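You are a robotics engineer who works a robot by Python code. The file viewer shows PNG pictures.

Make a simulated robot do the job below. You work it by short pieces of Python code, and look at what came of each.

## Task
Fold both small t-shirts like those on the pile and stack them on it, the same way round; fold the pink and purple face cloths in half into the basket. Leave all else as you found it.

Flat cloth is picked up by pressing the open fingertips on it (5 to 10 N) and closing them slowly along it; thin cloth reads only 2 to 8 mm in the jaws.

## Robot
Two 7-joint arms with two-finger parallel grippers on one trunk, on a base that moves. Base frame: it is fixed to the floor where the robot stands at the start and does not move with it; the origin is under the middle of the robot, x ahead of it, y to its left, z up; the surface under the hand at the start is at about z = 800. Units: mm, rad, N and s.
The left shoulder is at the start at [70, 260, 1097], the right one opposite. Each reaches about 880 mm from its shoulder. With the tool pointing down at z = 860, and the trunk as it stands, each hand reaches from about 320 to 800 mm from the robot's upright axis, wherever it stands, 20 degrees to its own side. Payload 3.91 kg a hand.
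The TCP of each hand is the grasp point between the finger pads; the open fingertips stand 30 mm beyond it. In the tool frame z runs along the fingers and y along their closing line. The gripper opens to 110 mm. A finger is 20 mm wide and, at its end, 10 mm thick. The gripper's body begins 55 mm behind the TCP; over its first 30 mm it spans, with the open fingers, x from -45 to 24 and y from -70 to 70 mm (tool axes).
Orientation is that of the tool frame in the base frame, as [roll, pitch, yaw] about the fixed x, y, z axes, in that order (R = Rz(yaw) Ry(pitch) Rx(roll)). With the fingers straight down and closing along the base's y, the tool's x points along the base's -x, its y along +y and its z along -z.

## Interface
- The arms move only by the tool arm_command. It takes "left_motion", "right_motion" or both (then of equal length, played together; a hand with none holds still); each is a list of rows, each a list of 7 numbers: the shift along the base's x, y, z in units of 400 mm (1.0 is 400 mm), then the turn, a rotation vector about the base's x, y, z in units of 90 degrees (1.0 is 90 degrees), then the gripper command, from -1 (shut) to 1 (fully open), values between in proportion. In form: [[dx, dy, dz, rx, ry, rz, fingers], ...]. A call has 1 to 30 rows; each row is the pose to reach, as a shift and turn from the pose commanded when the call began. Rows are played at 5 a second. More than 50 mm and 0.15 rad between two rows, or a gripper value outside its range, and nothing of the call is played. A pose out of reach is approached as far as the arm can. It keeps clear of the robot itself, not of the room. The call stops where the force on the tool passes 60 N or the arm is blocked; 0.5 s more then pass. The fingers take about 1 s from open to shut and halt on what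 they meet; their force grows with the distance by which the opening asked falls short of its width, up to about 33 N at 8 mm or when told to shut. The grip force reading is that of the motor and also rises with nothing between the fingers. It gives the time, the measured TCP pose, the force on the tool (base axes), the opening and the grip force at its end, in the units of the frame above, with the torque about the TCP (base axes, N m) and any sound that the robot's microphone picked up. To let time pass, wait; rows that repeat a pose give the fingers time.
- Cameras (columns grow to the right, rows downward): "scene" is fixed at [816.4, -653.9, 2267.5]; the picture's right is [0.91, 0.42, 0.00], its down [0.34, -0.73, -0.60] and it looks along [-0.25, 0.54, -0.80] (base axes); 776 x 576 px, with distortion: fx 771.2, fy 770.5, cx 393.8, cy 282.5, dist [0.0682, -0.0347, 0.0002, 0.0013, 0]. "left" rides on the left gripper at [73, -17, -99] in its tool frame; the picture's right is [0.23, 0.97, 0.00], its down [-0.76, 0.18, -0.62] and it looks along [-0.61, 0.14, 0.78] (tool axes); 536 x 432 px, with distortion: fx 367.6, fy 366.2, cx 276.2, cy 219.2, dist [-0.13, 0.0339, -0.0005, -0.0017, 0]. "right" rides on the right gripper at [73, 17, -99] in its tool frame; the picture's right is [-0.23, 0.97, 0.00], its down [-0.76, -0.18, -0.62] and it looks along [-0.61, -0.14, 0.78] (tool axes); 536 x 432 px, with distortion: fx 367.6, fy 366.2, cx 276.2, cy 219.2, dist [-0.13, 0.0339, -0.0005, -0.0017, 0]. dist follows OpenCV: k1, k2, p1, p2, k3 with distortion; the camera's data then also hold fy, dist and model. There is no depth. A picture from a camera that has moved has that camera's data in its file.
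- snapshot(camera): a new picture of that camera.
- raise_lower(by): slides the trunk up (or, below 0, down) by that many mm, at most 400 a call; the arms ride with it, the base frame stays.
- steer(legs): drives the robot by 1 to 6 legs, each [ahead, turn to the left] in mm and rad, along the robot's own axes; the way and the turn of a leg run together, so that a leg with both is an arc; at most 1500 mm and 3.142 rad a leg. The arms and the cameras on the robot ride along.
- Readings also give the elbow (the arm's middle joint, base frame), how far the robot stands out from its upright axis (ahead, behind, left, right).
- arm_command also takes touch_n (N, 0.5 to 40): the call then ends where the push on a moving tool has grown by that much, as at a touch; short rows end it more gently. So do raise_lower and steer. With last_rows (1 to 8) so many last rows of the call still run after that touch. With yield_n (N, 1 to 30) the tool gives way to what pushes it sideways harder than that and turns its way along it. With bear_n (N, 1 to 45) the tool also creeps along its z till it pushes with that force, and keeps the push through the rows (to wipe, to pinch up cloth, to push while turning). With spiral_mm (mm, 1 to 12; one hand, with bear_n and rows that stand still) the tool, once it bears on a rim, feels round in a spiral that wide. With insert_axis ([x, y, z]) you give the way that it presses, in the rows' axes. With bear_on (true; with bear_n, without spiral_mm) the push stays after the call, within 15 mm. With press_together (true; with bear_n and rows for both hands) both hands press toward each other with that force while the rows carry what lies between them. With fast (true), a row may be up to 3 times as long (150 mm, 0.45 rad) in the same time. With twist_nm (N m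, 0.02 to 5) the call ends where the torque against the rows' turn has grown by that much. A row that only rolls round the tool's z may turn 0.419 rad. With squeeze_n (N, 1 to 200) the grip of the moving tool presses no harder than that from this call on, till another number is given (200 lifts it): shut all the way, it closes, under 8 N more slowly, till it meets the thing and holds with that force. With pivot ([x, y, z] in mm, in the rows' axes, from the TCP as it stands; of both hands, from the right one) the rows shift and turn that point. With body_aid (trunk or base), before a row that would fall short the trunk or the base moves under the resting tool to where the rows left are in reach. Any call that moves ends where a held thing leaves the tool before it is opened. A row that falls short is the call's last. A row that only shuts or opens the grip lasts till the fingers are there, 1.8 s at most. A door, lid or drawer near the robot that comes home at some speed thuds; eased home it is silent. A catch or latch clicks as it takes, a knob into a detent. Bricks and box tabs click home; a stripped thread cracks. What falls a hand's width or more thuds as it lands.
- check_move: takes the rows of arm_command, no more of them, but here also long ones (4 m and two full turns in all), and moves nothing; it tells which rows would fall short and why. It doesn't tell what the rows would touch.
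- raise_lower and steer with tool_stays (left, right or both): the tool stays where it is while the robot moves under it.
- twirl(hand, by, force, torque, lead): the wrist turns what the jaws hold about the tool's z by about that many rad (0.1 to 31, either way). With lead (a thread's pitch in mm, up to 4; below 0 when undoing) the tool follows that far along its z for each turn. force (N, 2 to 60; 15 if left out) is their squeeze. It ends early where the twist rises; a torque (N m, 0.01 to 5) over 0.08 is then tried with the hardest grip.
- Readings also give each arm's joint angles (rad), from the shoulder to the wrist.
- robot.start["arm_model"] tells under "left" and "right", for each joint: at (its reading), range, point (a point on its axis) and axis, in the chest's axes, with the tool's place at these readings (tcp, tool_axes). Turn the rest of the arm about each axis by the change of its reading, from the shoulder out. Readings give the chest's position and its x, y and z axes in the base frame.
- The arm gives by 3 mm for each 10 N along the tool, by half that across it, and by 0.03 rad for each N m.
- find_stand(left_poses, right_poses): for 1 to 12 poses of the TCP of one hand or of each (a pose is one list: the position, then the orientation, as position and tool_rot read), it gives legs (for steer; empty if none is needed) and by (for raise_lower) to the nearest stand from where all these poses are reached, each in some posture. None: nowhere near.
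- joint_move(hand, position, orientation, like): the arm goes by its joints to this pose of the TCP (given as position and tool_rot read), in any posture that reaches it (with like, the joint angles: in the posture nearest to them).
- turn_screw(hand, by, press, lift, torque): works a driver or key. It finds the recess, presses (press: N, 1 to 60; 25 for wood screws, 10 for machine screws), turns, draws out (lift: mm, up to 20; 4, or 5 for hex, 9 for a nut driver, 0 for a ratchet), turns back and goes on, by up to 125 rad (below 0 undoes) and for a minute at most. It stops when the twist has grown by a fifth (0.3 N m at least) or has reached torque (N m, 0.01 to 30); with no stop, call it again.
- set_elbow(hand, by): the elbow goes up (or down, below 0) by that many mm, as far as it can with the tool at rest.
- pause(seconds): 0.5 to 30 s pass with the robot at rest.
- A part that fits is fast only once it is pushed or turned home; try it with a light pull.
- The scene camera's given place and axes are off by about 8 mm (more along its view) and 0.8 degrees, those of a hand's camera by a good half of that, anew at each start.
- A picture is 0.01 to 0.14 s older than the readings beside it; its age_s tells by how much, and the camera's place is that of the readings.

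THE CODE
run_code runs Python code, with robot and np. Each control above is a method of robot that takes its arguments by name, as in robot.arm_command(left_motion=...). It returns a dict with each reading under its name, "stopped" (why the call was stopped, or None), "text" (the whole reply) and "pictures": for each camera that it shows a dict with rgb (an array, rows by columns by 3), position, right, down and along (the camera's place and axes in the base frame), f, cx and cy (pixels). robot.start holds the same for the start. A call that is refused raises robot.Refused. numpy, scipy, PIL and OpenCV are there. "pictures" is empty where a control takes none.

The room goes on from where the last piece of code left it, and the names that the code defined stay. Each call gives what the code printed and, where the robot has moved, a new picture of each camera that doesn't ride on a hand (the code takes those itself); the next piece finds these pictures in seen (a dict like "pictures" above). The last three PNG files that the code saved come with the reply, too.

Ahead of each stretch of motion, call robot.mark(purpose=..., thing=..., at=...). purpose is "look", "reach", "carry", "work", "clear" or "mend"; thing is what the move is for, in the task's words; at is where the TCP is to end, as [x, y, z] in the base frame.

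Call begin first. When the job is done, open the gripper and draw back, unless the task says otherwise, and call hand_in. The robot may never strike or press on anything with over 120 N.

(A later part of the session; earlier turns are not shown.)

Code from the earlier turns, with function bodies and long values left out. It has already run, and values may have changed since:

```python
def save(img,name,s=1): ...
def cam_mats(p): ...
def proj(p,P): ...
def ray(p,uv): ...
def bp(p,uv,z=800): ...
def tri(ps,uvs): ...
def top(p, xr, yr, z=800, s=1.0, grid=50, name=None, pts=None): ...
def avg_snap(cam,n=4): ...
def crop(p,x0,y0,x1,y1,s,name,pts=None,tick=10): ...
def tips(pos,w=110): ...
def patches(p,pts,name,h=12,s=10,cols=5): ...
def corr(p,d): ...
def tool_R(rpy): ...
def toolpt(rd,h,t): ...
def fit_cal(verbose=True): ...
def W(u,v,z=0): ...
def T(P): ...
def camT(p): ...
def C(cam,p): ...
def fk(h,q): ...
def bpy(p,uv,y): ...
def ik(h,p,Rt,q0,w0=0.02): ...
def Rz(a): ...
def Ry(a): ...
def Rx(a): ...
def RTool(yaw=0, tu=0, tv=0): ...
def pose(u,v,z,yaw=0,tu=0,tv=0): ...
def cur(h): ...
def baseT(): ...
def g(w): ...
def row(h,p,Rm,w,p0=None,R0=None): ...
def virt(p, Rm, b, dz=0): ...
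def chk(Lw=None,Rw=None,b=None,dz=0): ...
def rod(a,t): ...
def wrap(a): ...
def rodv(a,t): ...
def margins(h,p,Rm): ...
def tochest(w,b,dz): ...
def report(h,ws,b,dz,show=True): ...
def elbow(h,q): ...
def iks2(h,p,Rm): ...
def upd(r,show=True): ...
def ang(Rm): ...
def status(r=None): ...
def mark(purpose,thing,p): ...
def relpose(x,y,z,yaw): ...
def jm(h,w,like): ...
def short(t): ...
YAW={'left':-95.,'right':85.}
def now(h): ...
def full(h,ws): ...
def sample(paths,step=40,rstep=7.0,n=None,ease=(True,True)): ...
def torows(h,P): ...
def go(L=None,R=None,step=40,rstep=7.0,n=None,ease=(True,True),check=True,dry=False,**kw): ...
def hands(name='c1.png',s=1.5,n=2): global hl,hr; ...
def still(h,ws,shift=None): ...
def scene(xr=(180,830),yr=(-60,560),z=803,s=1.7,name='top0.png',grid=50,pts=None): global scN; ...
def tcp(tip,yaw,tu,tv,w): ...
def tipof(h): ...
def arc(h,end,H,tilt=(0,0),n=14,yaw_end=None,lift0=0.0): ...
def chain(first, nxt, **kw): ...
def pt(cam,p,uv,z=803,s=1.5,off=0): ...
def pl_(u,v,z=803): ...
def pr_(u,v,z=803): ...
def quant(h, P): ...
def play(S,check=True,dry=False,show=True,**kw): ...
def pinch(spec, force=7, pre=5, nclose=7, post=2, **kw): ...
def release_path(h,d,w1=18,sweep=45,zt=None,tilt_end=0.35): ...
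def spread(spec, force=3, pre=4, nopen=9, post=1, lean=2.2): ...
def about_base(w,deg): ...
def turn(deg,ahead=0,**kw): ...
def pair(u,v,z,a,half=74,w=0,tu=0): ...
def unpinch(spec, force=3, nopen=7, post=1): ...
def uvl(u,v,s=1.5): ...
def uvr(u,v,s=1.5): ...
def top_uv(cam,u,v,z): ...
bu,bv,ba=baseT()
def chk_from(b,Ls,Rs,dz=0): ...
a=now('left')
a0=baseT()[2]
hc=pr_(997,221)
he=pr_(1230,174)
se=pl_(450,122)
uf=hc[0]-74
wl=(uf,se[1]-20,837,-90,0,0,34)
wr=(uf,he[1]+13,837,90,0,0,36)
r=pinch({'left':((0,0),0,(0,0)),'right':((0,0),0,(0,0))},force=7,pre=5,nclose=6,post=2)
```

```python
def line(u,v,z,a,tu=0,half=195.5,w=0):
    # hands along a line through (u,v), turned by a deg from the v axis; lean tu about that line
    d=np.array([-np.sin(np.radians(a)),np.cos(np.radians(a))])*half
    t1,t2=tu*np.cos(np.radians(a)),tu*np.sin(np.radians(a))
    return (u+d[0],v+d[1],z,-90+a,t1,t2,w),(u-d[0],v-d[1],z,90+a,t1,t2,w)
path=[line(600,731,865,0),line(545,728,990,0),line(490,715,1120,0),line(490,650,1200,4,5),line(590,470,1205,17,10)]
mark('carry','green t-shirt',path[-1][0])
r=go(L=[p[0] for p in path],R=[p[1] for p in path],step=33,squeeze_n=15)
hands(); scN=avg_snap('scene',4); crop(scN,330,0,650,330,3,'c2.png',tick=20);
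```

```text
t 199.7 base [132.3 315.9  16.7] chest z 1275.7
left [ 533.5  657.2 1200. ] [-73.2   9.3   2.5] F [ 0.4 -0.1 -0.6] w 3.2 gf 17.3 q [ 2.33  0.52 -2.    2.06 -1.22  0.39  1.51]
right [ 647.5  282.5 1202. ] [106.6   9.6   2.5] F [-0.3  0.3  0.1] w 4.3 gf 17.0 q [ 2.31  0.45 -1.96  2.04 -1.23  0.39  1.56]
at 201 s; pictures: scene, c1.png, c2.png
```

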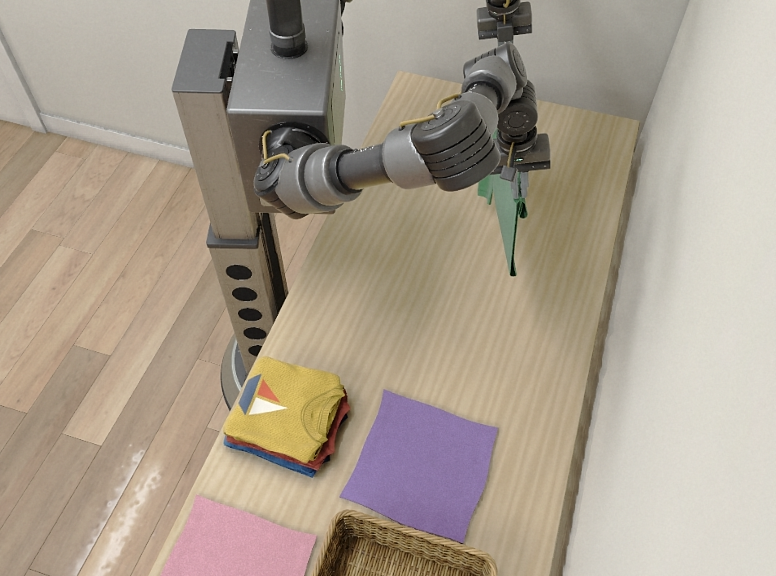

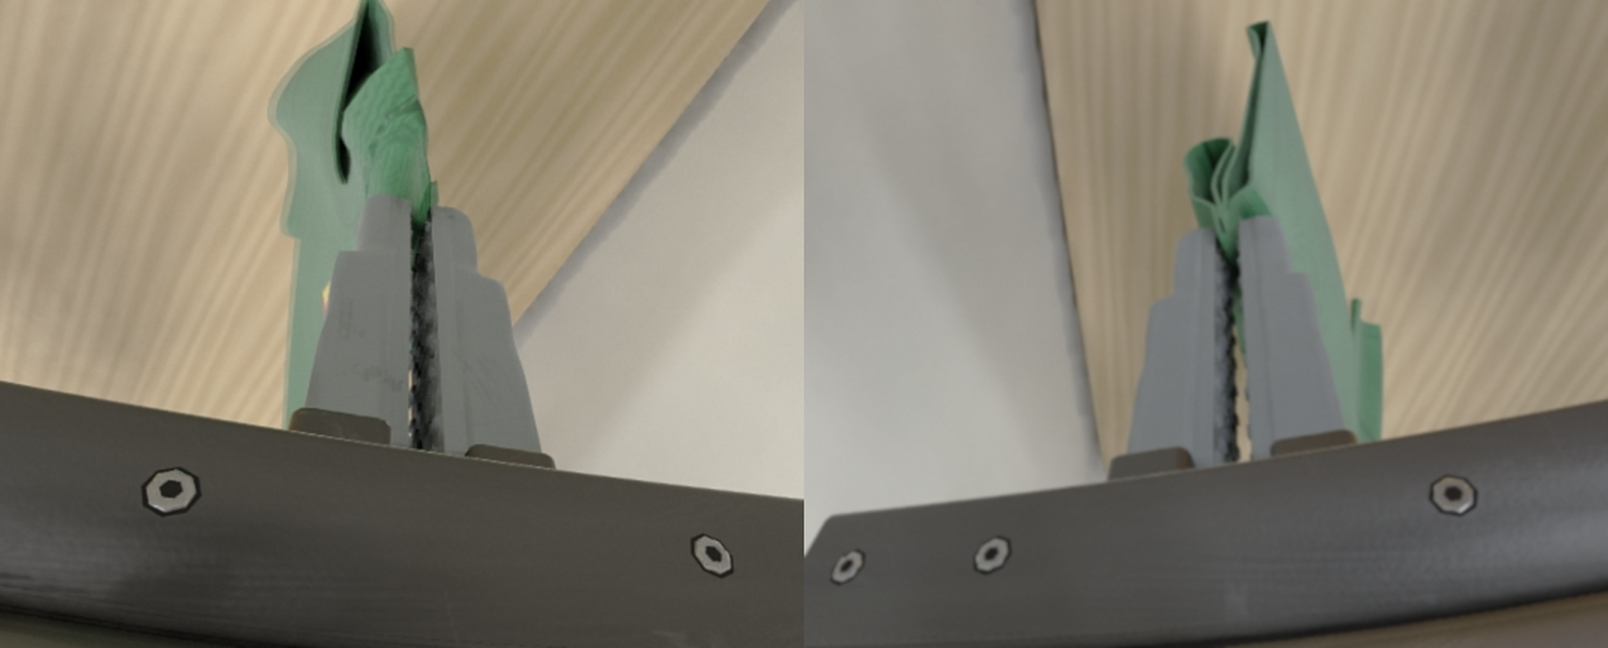

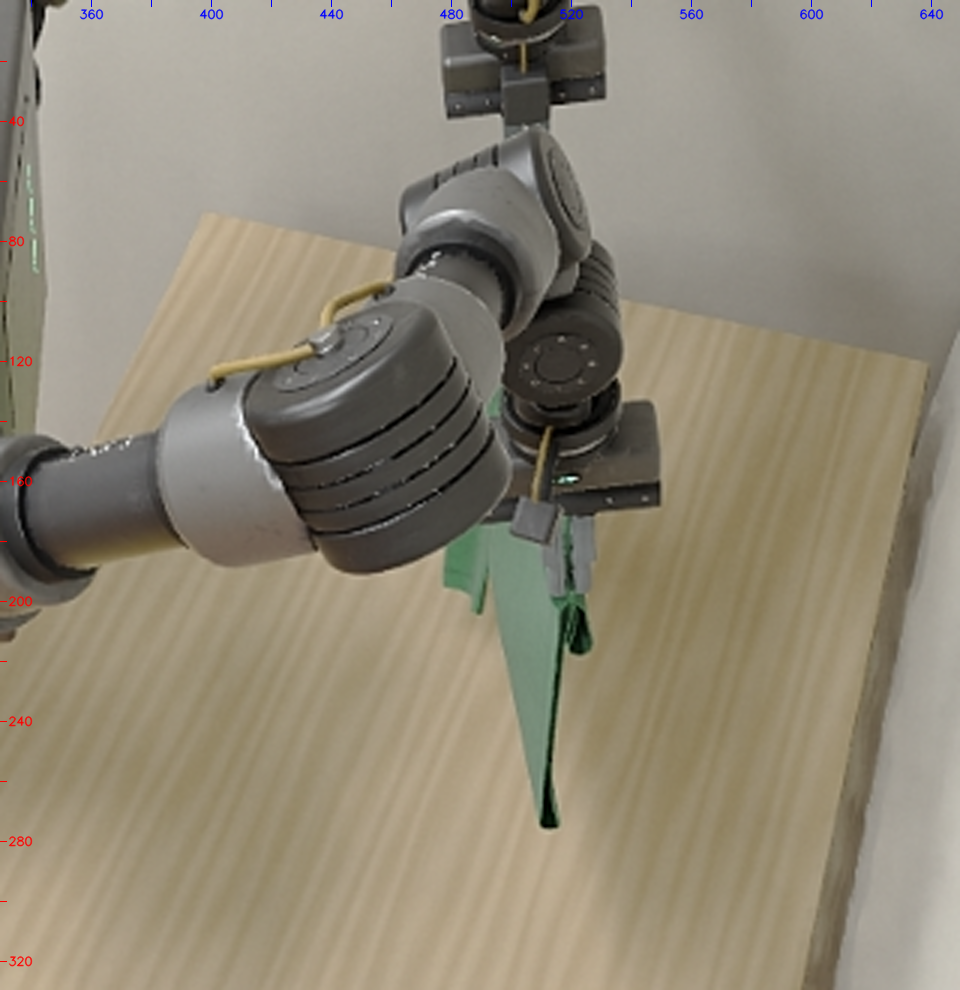

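```python
mark('carry','green t-shirt',(780,428,1150))
r=turn(-20.5)
path=[line(720,255,1195,0,18),line(800,234,1182,0,24),line(785,232,1150,0,24)]
r=go(L=[p[0] for p in path],R=[p[1] for p in path],step=24)
hands(); scN=avg_snap('scene',4); crop(scN,400,100,680,430,3,'c2.png',tick=20);
```

```text
t 202.7 base [128.  317.2  -4.1] chest z 1275.8
left [ 626.8  493.8 1200.4] [-93.9   9.6  -0.8] F [ 0.3 -0.4 -0.4] w 3.2 gf 17.2 q [ 2.33  0.52 -2.    2.06 -1.22  0.39  1.51]
right [ 603.2  103.4 1201.8] [85.9  9.9 -0.9] F [-0.3  0.1 -0.2] w 4.3 gf 17.4 q [ 2.31  0.44 -1.96  2.03 -1.23  0.39  1.56]
t 206.9 base [128.  317.3  -4.1] chest z 1275.6
left [ 784.2  428.6 1150.2] [-90.   24.   -0.1] F [ 0.5 -0.3 -0.2] w 3.2 gf 17.2 q [ 2.11  0.26 -2.11  1.57 -1.09  0.11  1.37]
right [ 784.4   37.8 1150.1] [90.1 24.1  0.2] F [-0.2  0.2 -0.2] w 4.3 gf 17.4 q [ 2.09  0.43 -2.14  1.51 -1.02  0.14  1.02]
at 208 s; pictures: scene, c1.png, c2.png
```

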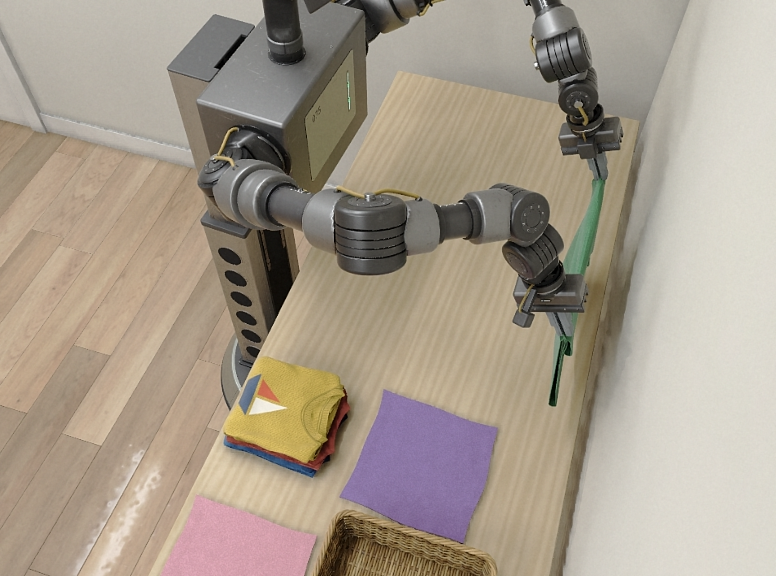

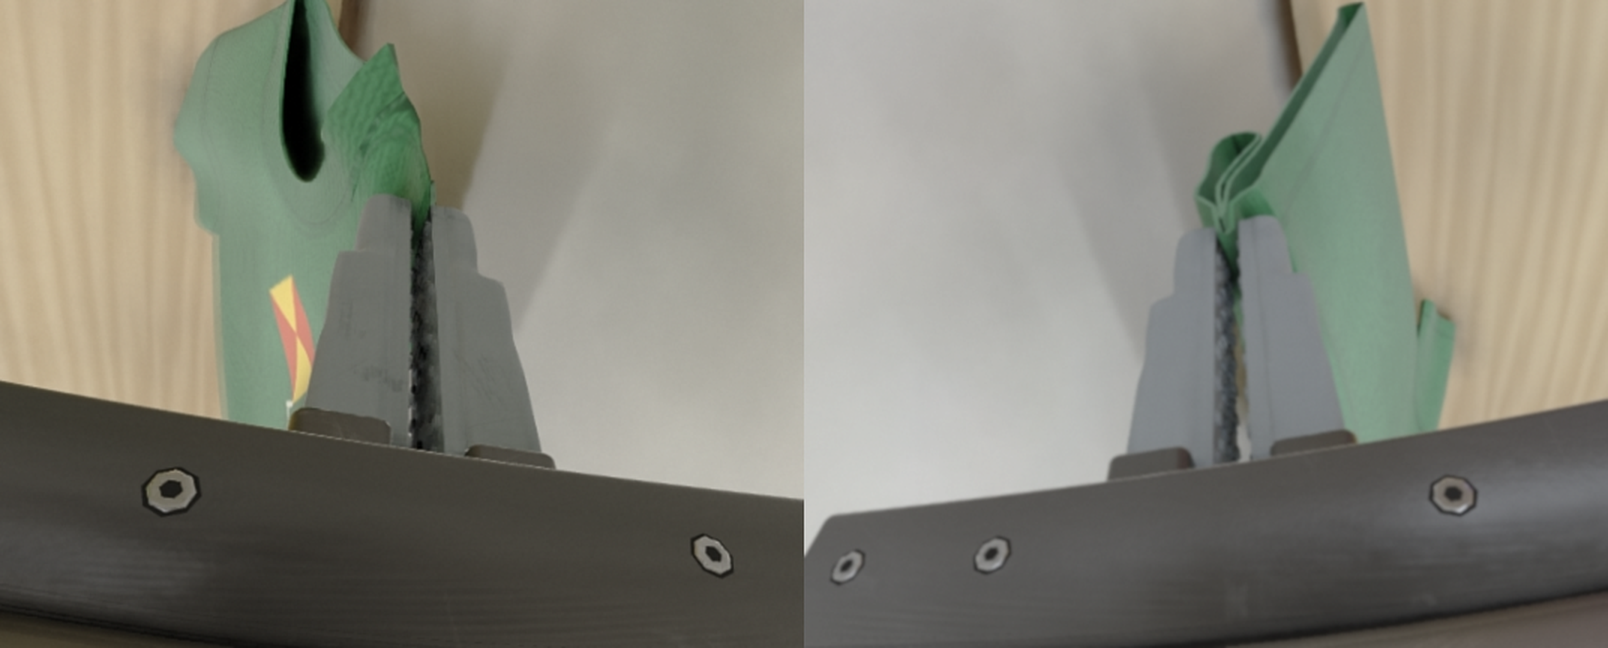

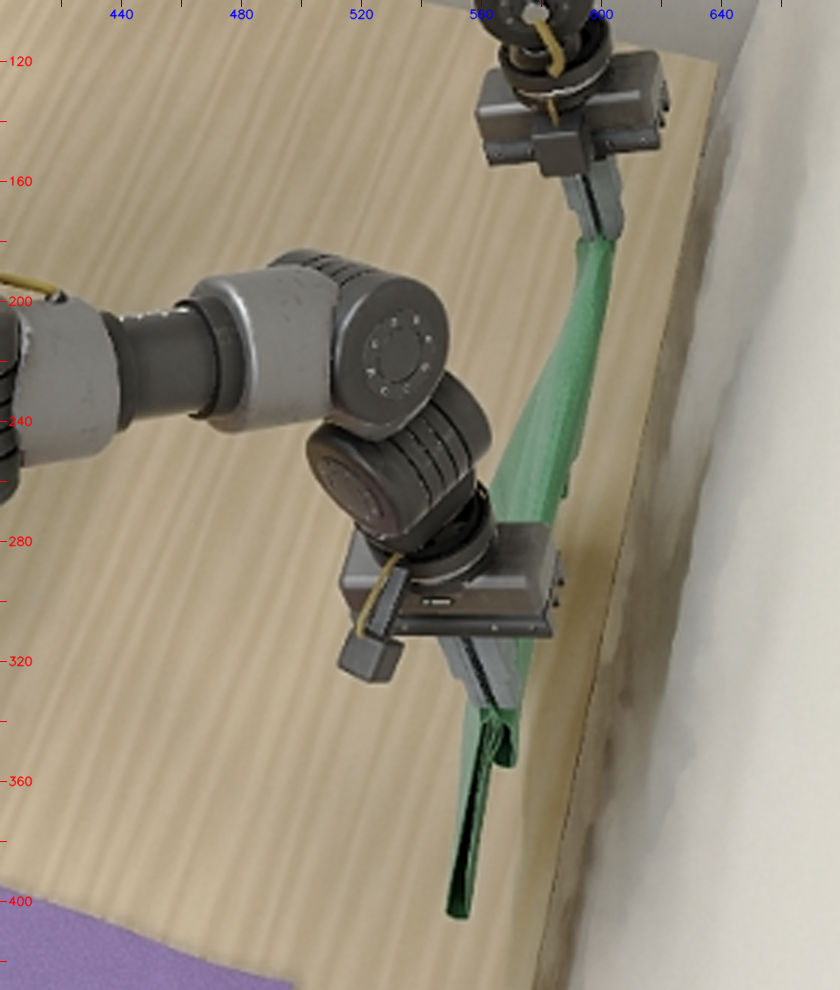

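```python
mark('work','green t-shirt',(405,428,839))
r=turn(0,-50)
hands(name='c2.png')
path=[line(650,232,1085,0,24),line(560,232,1000,0,24),line(470,232,908,0,24),line(420,232,858,0,24),line(404,232,840,0,24)]
r=go(L=[p[0] for p in path],R=[p[1] for p in path],step=26)
hands(); scene();
```

```text
t 209.5 base [ 85.2 324.   -4.2] chest z 1275.5
left [ 735.9  431.9 1148.9] [-90.   23.9  -0.1] F [ 0.3 -0.1 -0.1] w 3.2 gf 18.0 q [ 2.11  0.26 -2.11  1.57 -1.09  0.11  1.37]
right [ 736.1   41.  1148.9] [90.  24.   0.1] F [ 0.6  0.4 -0.3] w 4.3 gf 17.3 q [ 2.09  0.43 -2.14  1.51 -1.02  0.14  1.02]
t 216.1 base [ 85.4 324.   -4.2] chest z 1275.5
left [401.9 427.5 841.7] [-90.1  24.   -0.2] F [ 0.9 -0.4 -0.1] w 3.2 gf 17.3 q [ 1.43 -0.33 -2.55  2.32 -1.42 -0.87  2.92]
right [402.1  36.3 841.5] [90.  24.1  0.1] F [-0.1  0.   0. ] w 4.3 gf 17.6 q [ 1.29  0.68 -2.2   2.37 -1.07 -1.14  1.5 ]
at 216 s; pictures: scene, c2.png, c1.png, top0.png
```

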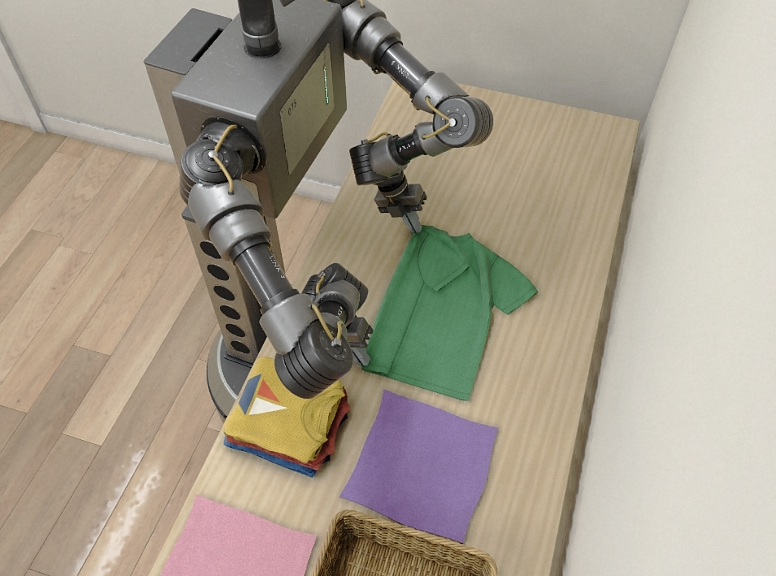

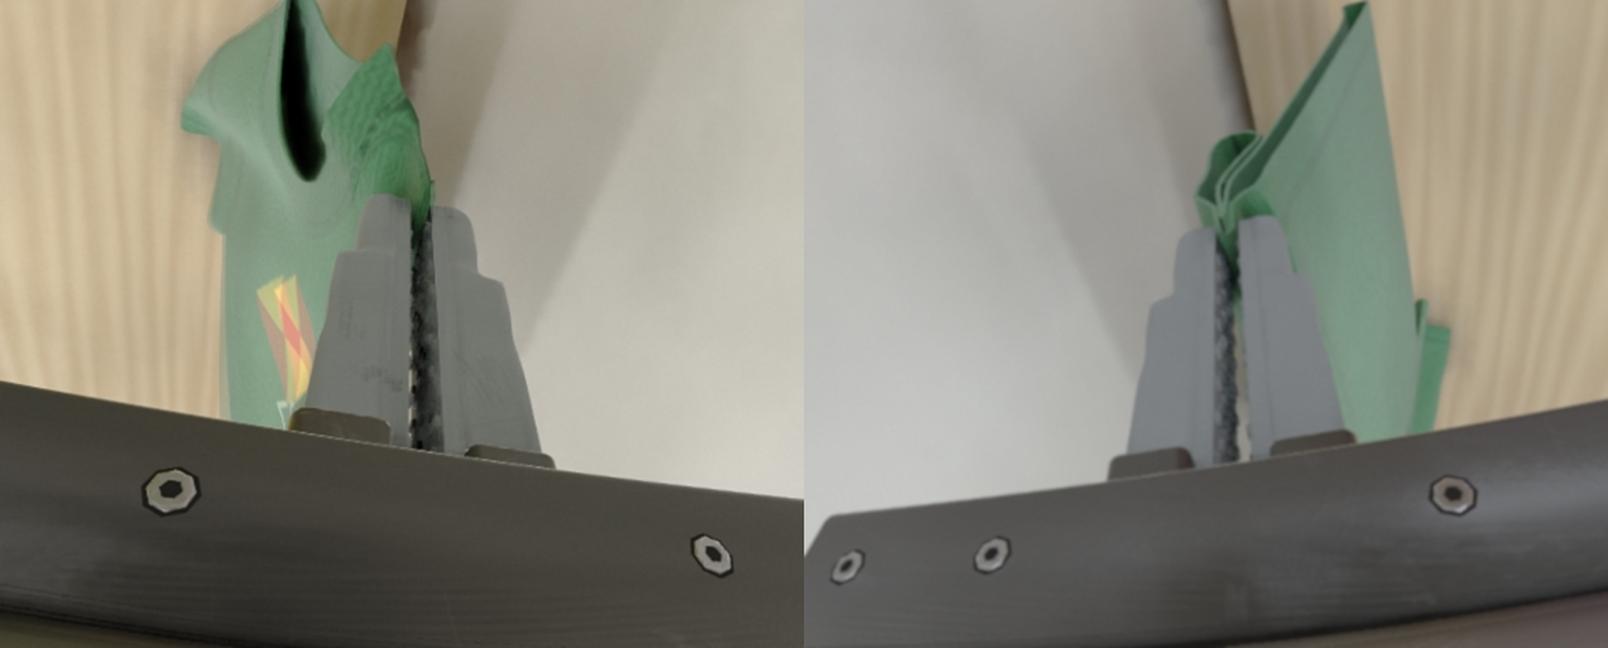

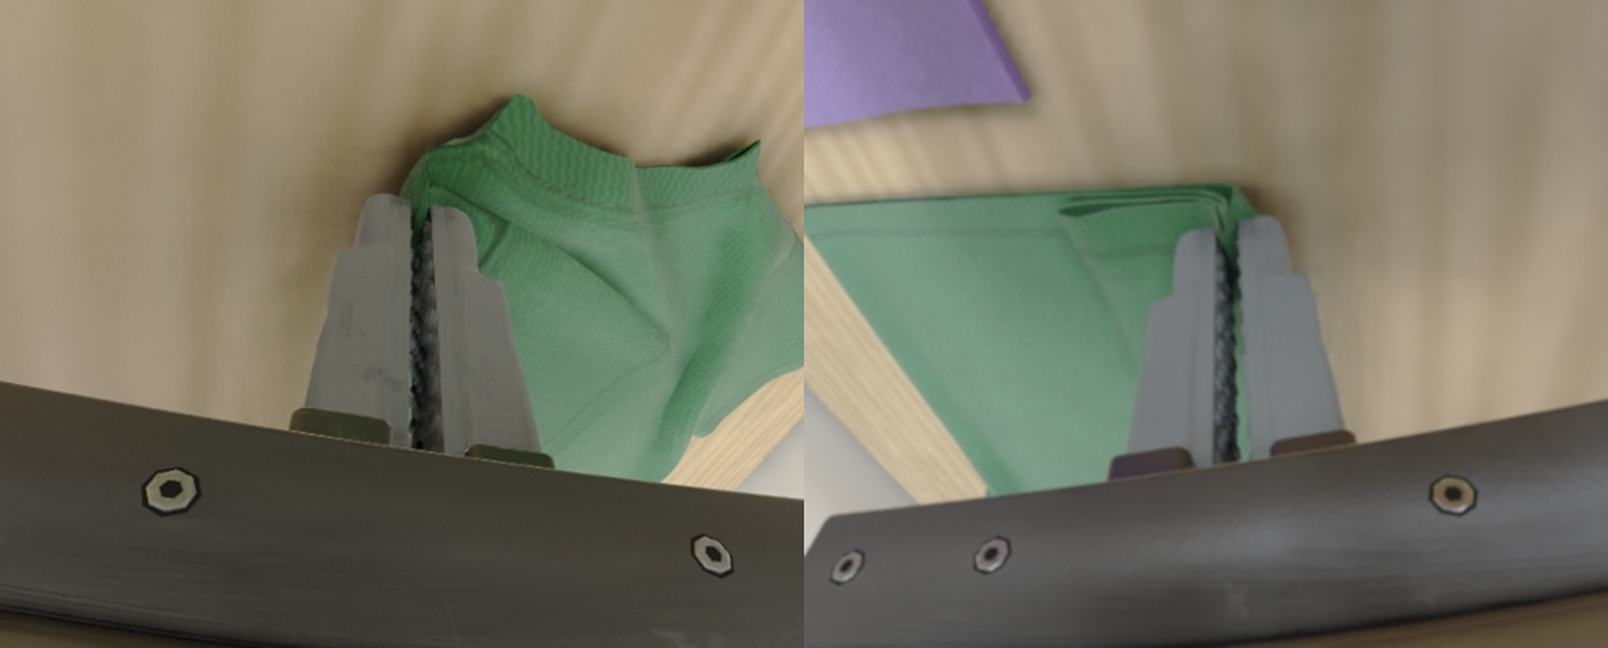

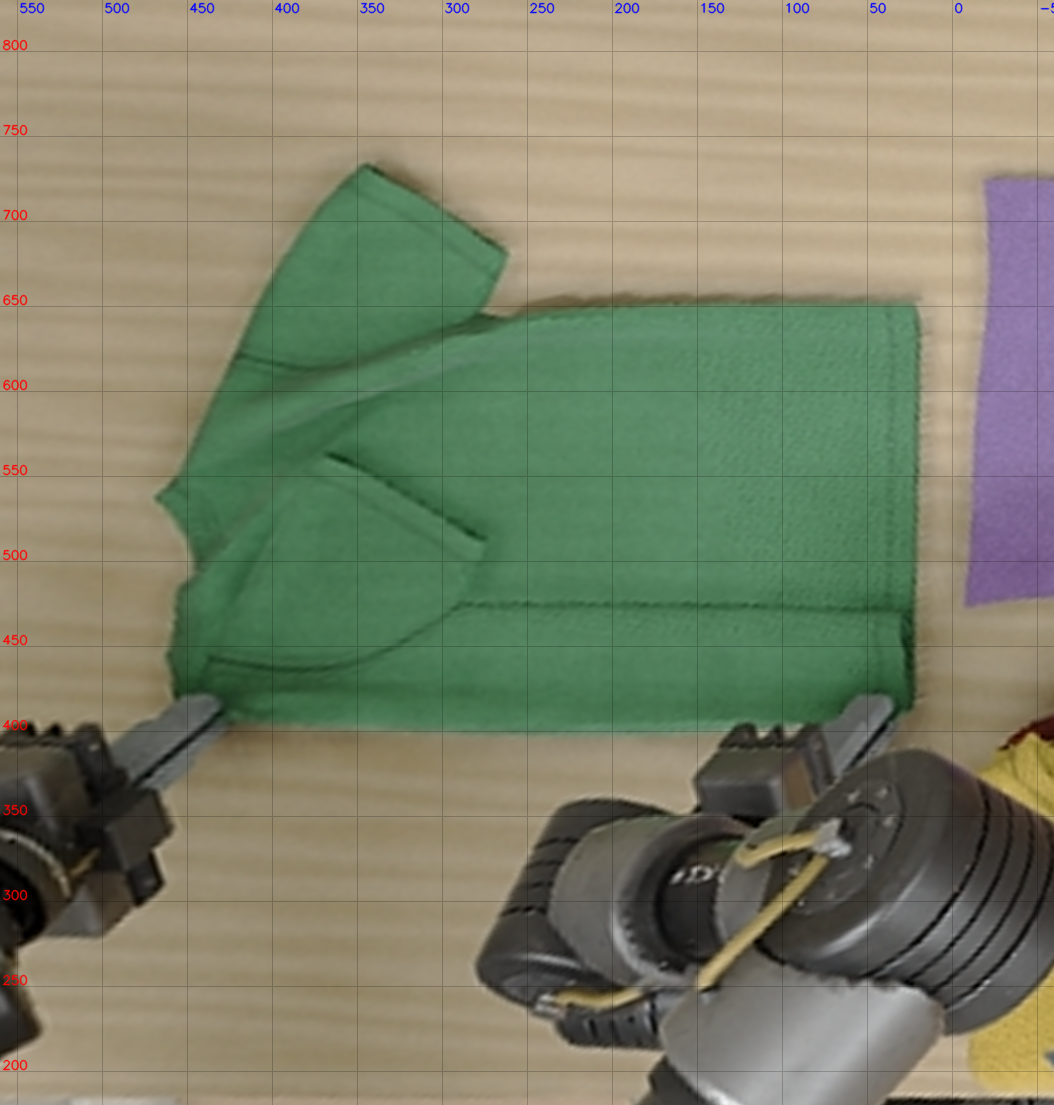

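```python
F={'left':release_path('left',(-1,0),zt=813,w1=18,sweep=30,tilt_end=0.2),'right':release_path('right',(-1,0),zt=812,w1=18,sweep=30,tilt_end=0.2)}
S=chain(F,{'left':[(385,425,880,-90,0,0,18),(550,385,905,-90,0,0,34),(698,341,862,-90,0,0,34)],'right':[(385,36,880,90,0,0,18),(510,35,900,90,0,0,30),(629,35,862,90,0,0,30)]},step=40)
mark('reach','green t-shirt',S['left'][-1])
r=play(S); hands(); scene();
```

```text
t 220.7 base [ 85.4 324.   -4.2] chest z 1276.4
left [698.5 340.9 860.6] [-90.1   0.1   0.4] F [ 0.3  0.2 -0.2] w 34.2 gf 0.1 q [ 1.5  -0.12 -2.24  0.87 -1.    0.35  1.18]
right [628.9  35.6 861.9] [90.  -0.1 -0.1] F [-0.2 -0.3  0.2] w 30.2 gf 0.0 q [ 1.52  0.44 -2.07  1.4  -1.05  0.04  0.92]
at 221 s; pictures: scene, c1.png, top0.png
```

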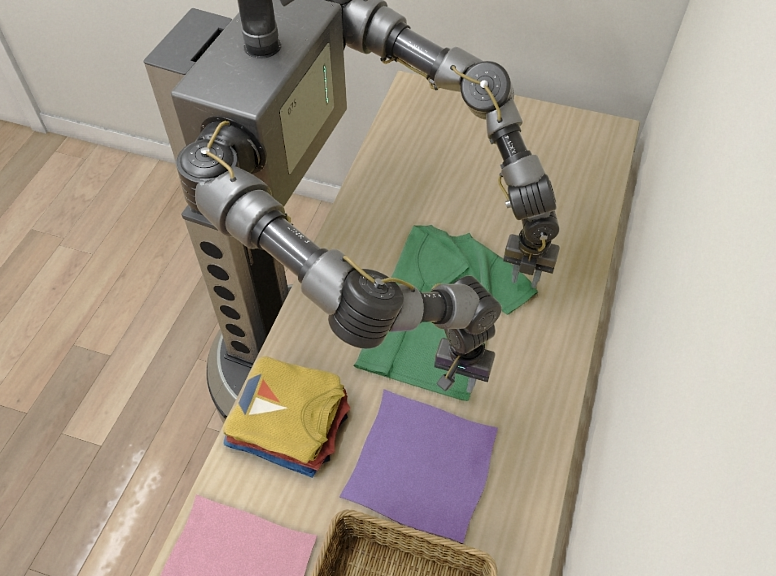

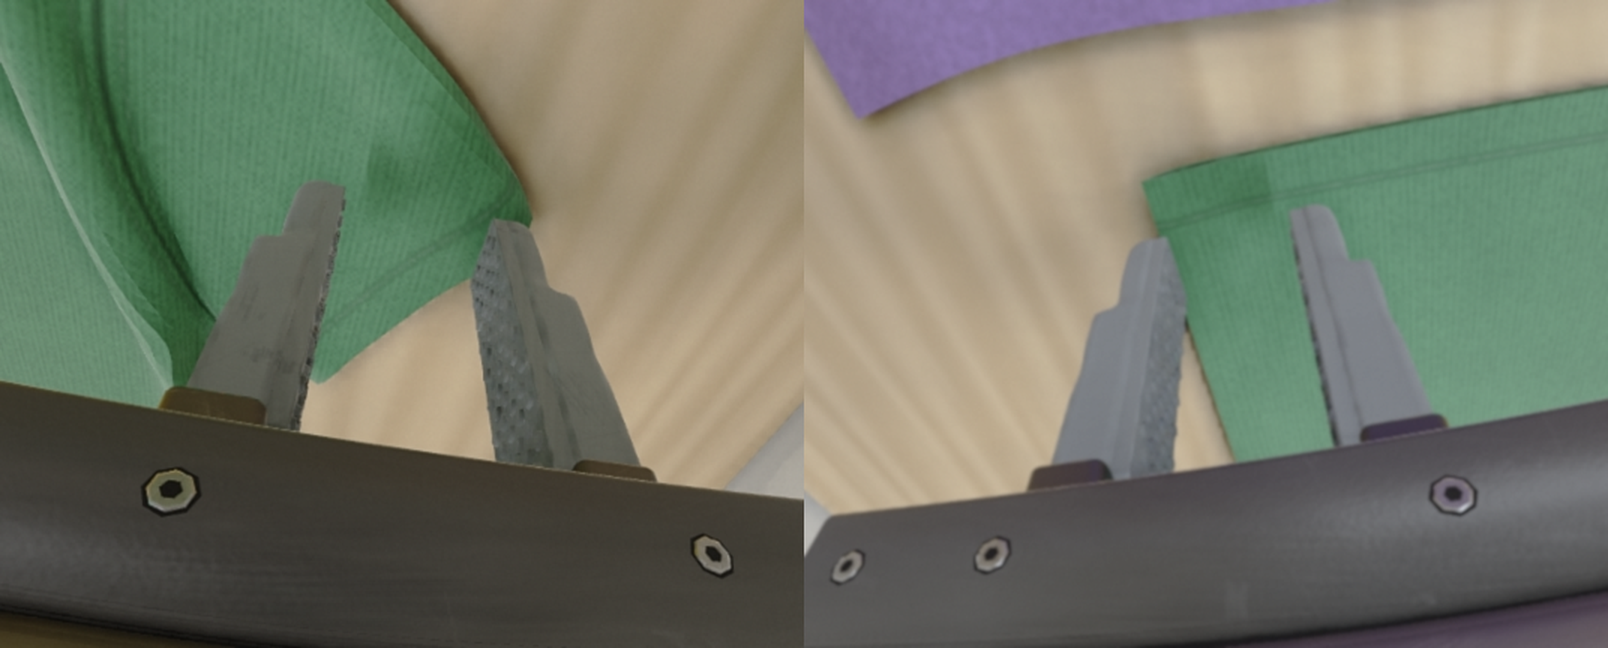

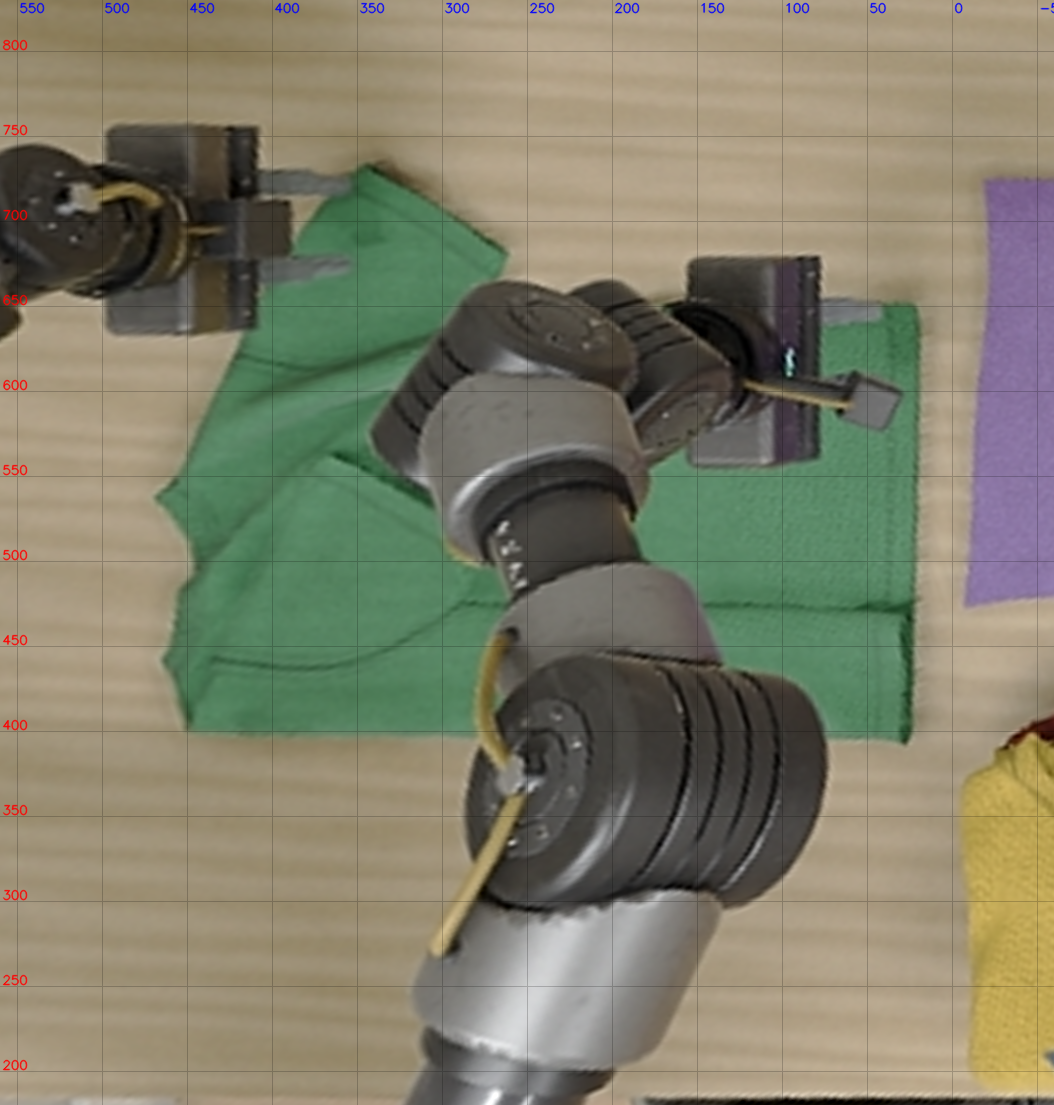

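```python
tp=pl_(531,215); hc=pr_(1143,182); print(tp,pl_(322,383),hc)
wl=(tp[0]-36,tp[1]-5,837,-90,0,0,34); wr=(hc[0]-22,hc[1]+14,837,90,0,0,30); print(wl,wr)
mark('reach','green t-shirt',wl)
r=go(L=[wl],R=[wr],step=20)
mark('work','green t-shirt',(wl[0]+4,wl[1]+11,832))
r=pinch({'left':((0.25,0.75),1.0,(0,0)),'right':((-1,0),0.9,(0,0))},force=7,pre=5,nclose=6,post=1)
hands(); scene();
```

```text
[736.  341.7 803. ] [683.7 258.5 803. ] [654.4  21.6 803. ]
(np.float64(700.0), np.float64(336.7), 837, -90, 0, 0, 34) (np.float64(632.4), np.float64(35.6), 837, 90, 0, 0, 30)
t 221.9 base [ 85.4 324.   -4.2] chest z 1275.7
left [699.3 337.  837. ] [-90.1   0.2  -0.1] F [0.5 0.7 0.1] w 34.2 gf 0.1 q [ 1.43 -0.14 -2.2   0.76 -1.02  0.32  1.1 ]
right [632.8  35.3 836.8] [90.  -0.1 -0.1] F [-0.2 -0.4  0.3] w 30.2 gf 0.1 q [ 1.48  0.4  -2.1   1.33 -1.    0.05  0.89]
t 225.3 base [ 85.4 324.   -4.2] chest z 1275.8
left [703.1 347.5 832.2] [-90.    0.4  -0.4] F [ 0.6 -1.5  8.2] w 2.2 gf 14.5 q [ 1.42 -0.13 -2.21  0.74 -1.01  0.32  1.08]
right [620.7  35.9 832.8] [90.2  0.2  0.3] F [-0.3  0.6  6.8] w 2.2 gf 16.6 q [ 1.47  0.43 -2.09  1.38 -0.99  0.01  0.91]
at 225 s; pictures: scene, c1.png, top0.png
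```

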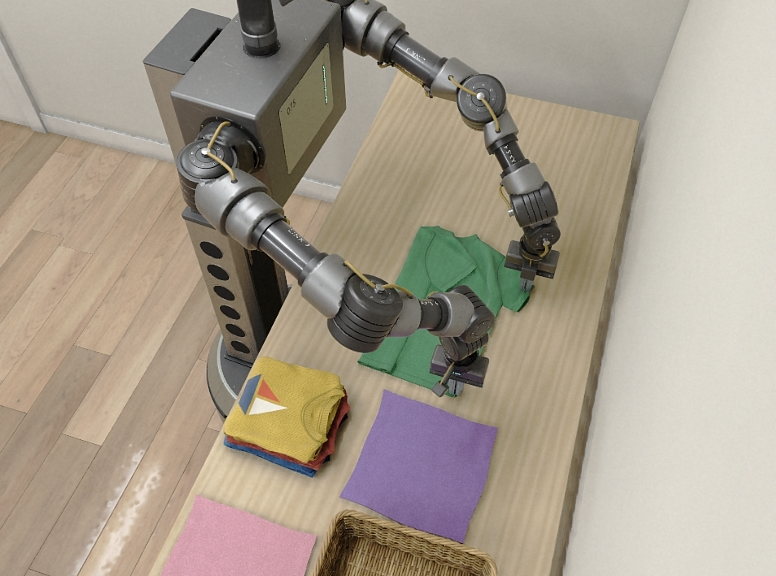

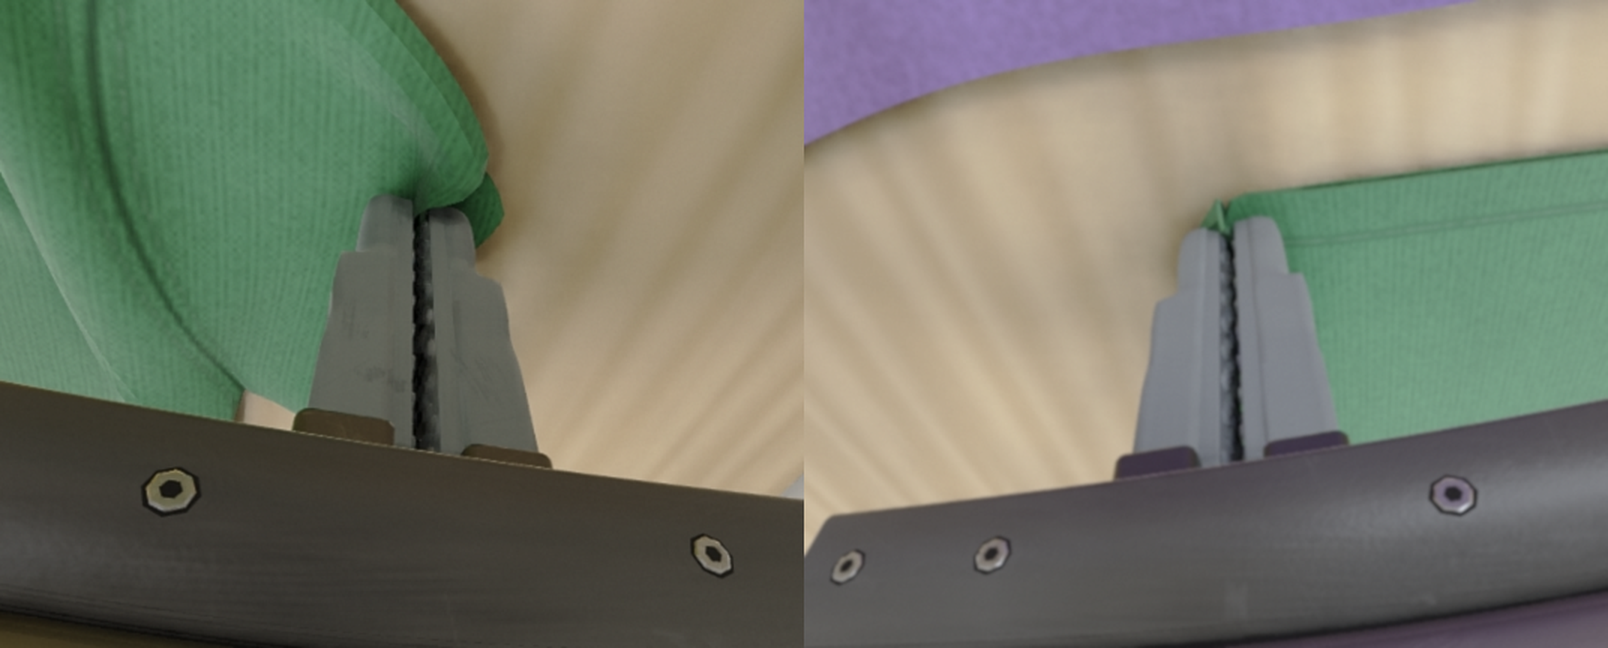

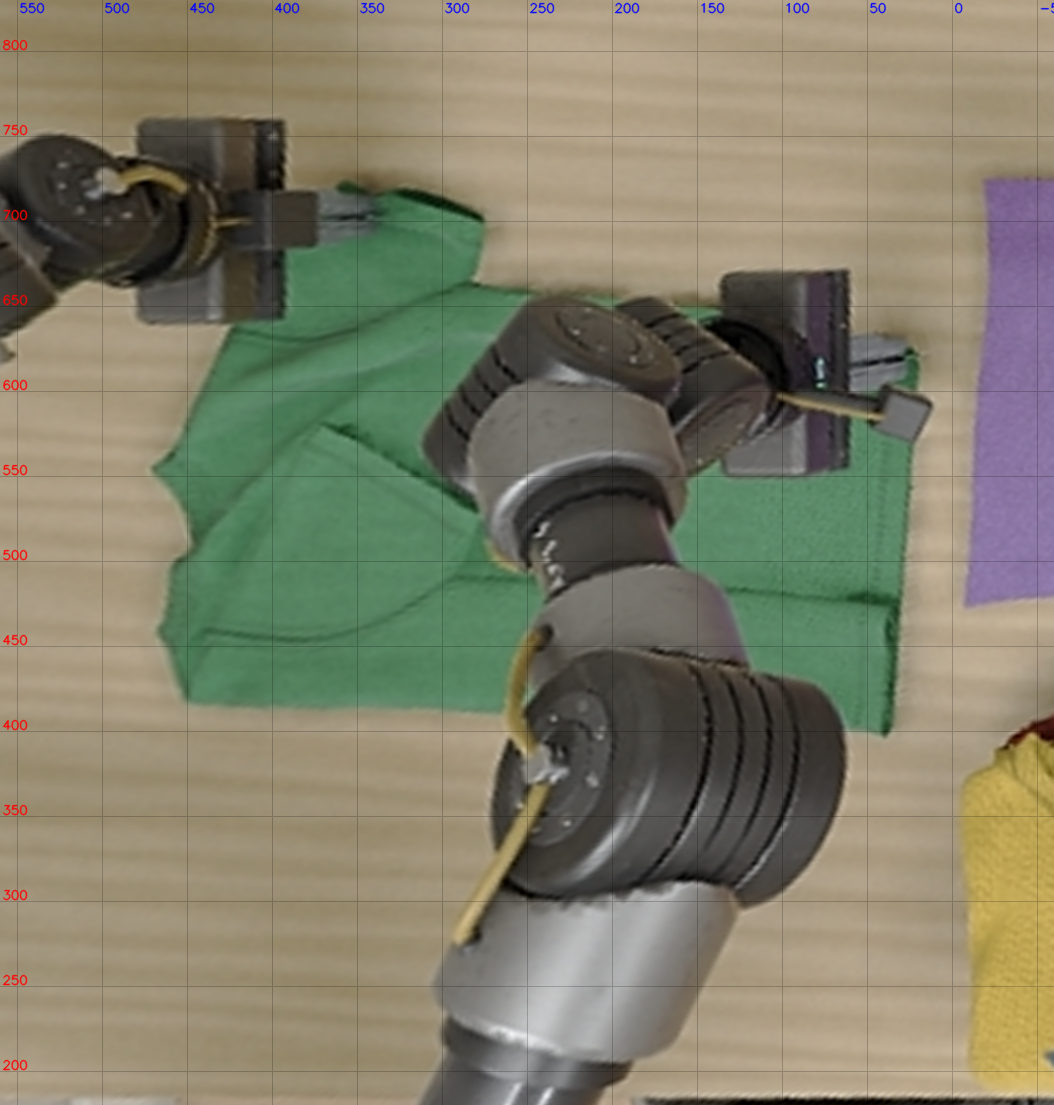

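```python
SL=arc('left',(485,356,818),70,(30,0),15); SR=arc('right',(548,38,814),20,(35,0),15)
mark('work','green t-shirt',SL[-1])
r=play({'left':SL,'right':SR})
hands(); scene();
```

```text
t 228.8 base [ 85.4 324.   -4.2] chest z 1276.4
left [470.4 355.9 840.1] [-90.1  29.5  -0. ] F [ 1.  -0.3  0.1] w 2.2 gf 14.4 q [ 1.43 -0.23 -2.33  2.02 -1.4  -0.79  2.5 ]
right [530.7  37.4 835.7] [89.9 35.1 -0.5] F [ 0.6 -0.1  2.6] w 2.2 gf 16.1 q [ 1.31  0.74 -2.15  2.07 -0.5  -1.04  0.83]
at 229 s; pictures: scene, c1.png, top0.png
```

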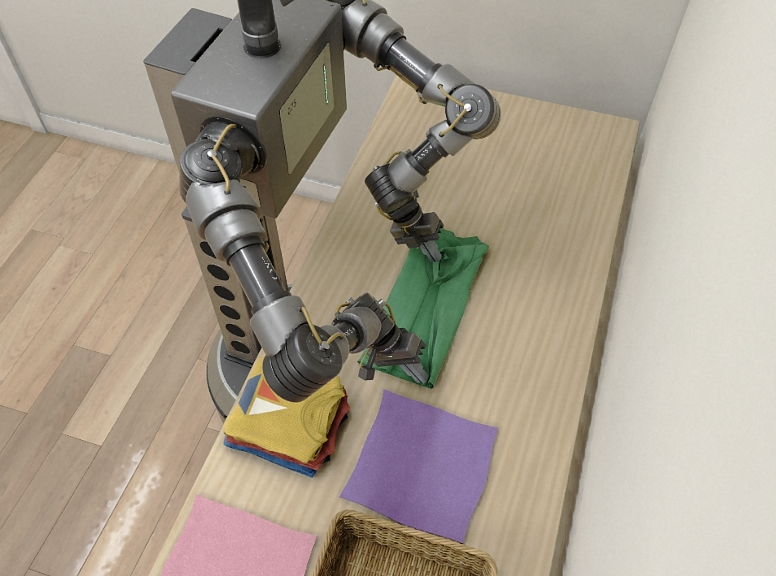

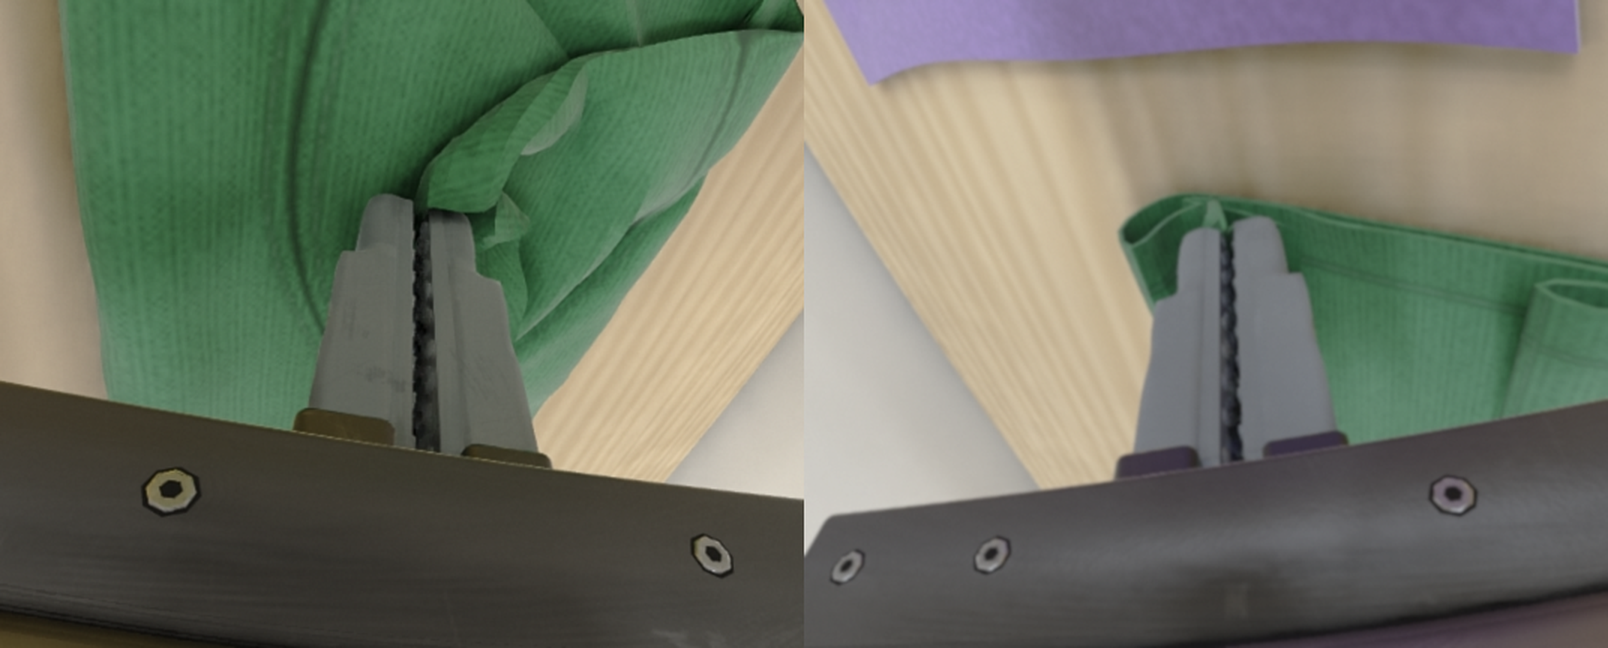

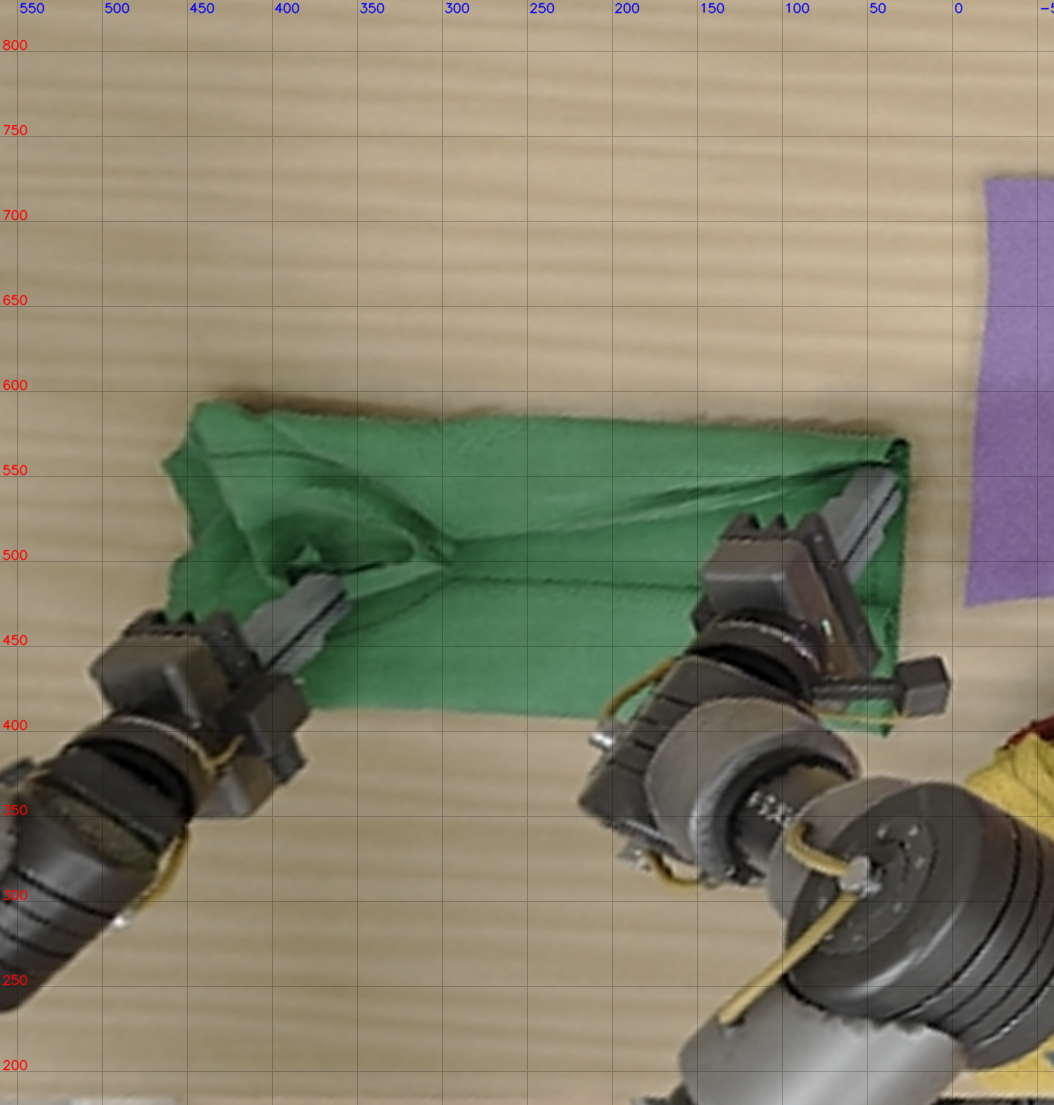

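```python
F={'left':release_path('left',(-1,0),zt=822,w1=18,sweep=25,tilt_end=0.3),'right':release_path('right',(-1,0),zt=816,w1=18,sweep=45,tilt_end=0.3)}
S=chain(F,{'left':[(465,355,885,-90,0,0,18),(525,350,895,-90,0,0,0)],'right':[(480,45,885,95,0,0,18),(440,70,930,115,0,0,38)]},step=35)
mark('clear','green t-shirt',S['left'][-1])
r=play(S); hands(); scene();
```

```text
t 231.7 base [ 85.4 324.   -4.2] chest z 1274.4
left [525.  351.  895.1] [-90.   -0.1   0.2] F [0.4 0.1 0.3] w 0.0 gf 16.3 q [ 1.59  0.09 -2.04  1.8  -1.11 -0.08  1.75]
right [440.7  69.9 929.8] [114.9   0.1  -0.1] F [-0.2 -0.1  0.1] w 38.2 gf 0.1 q [ 1.66  0.56 -2.08  2.3  -1.17 -0.23  1.16]
at 232 s; pictures: scene, c1.png, top0.png
```

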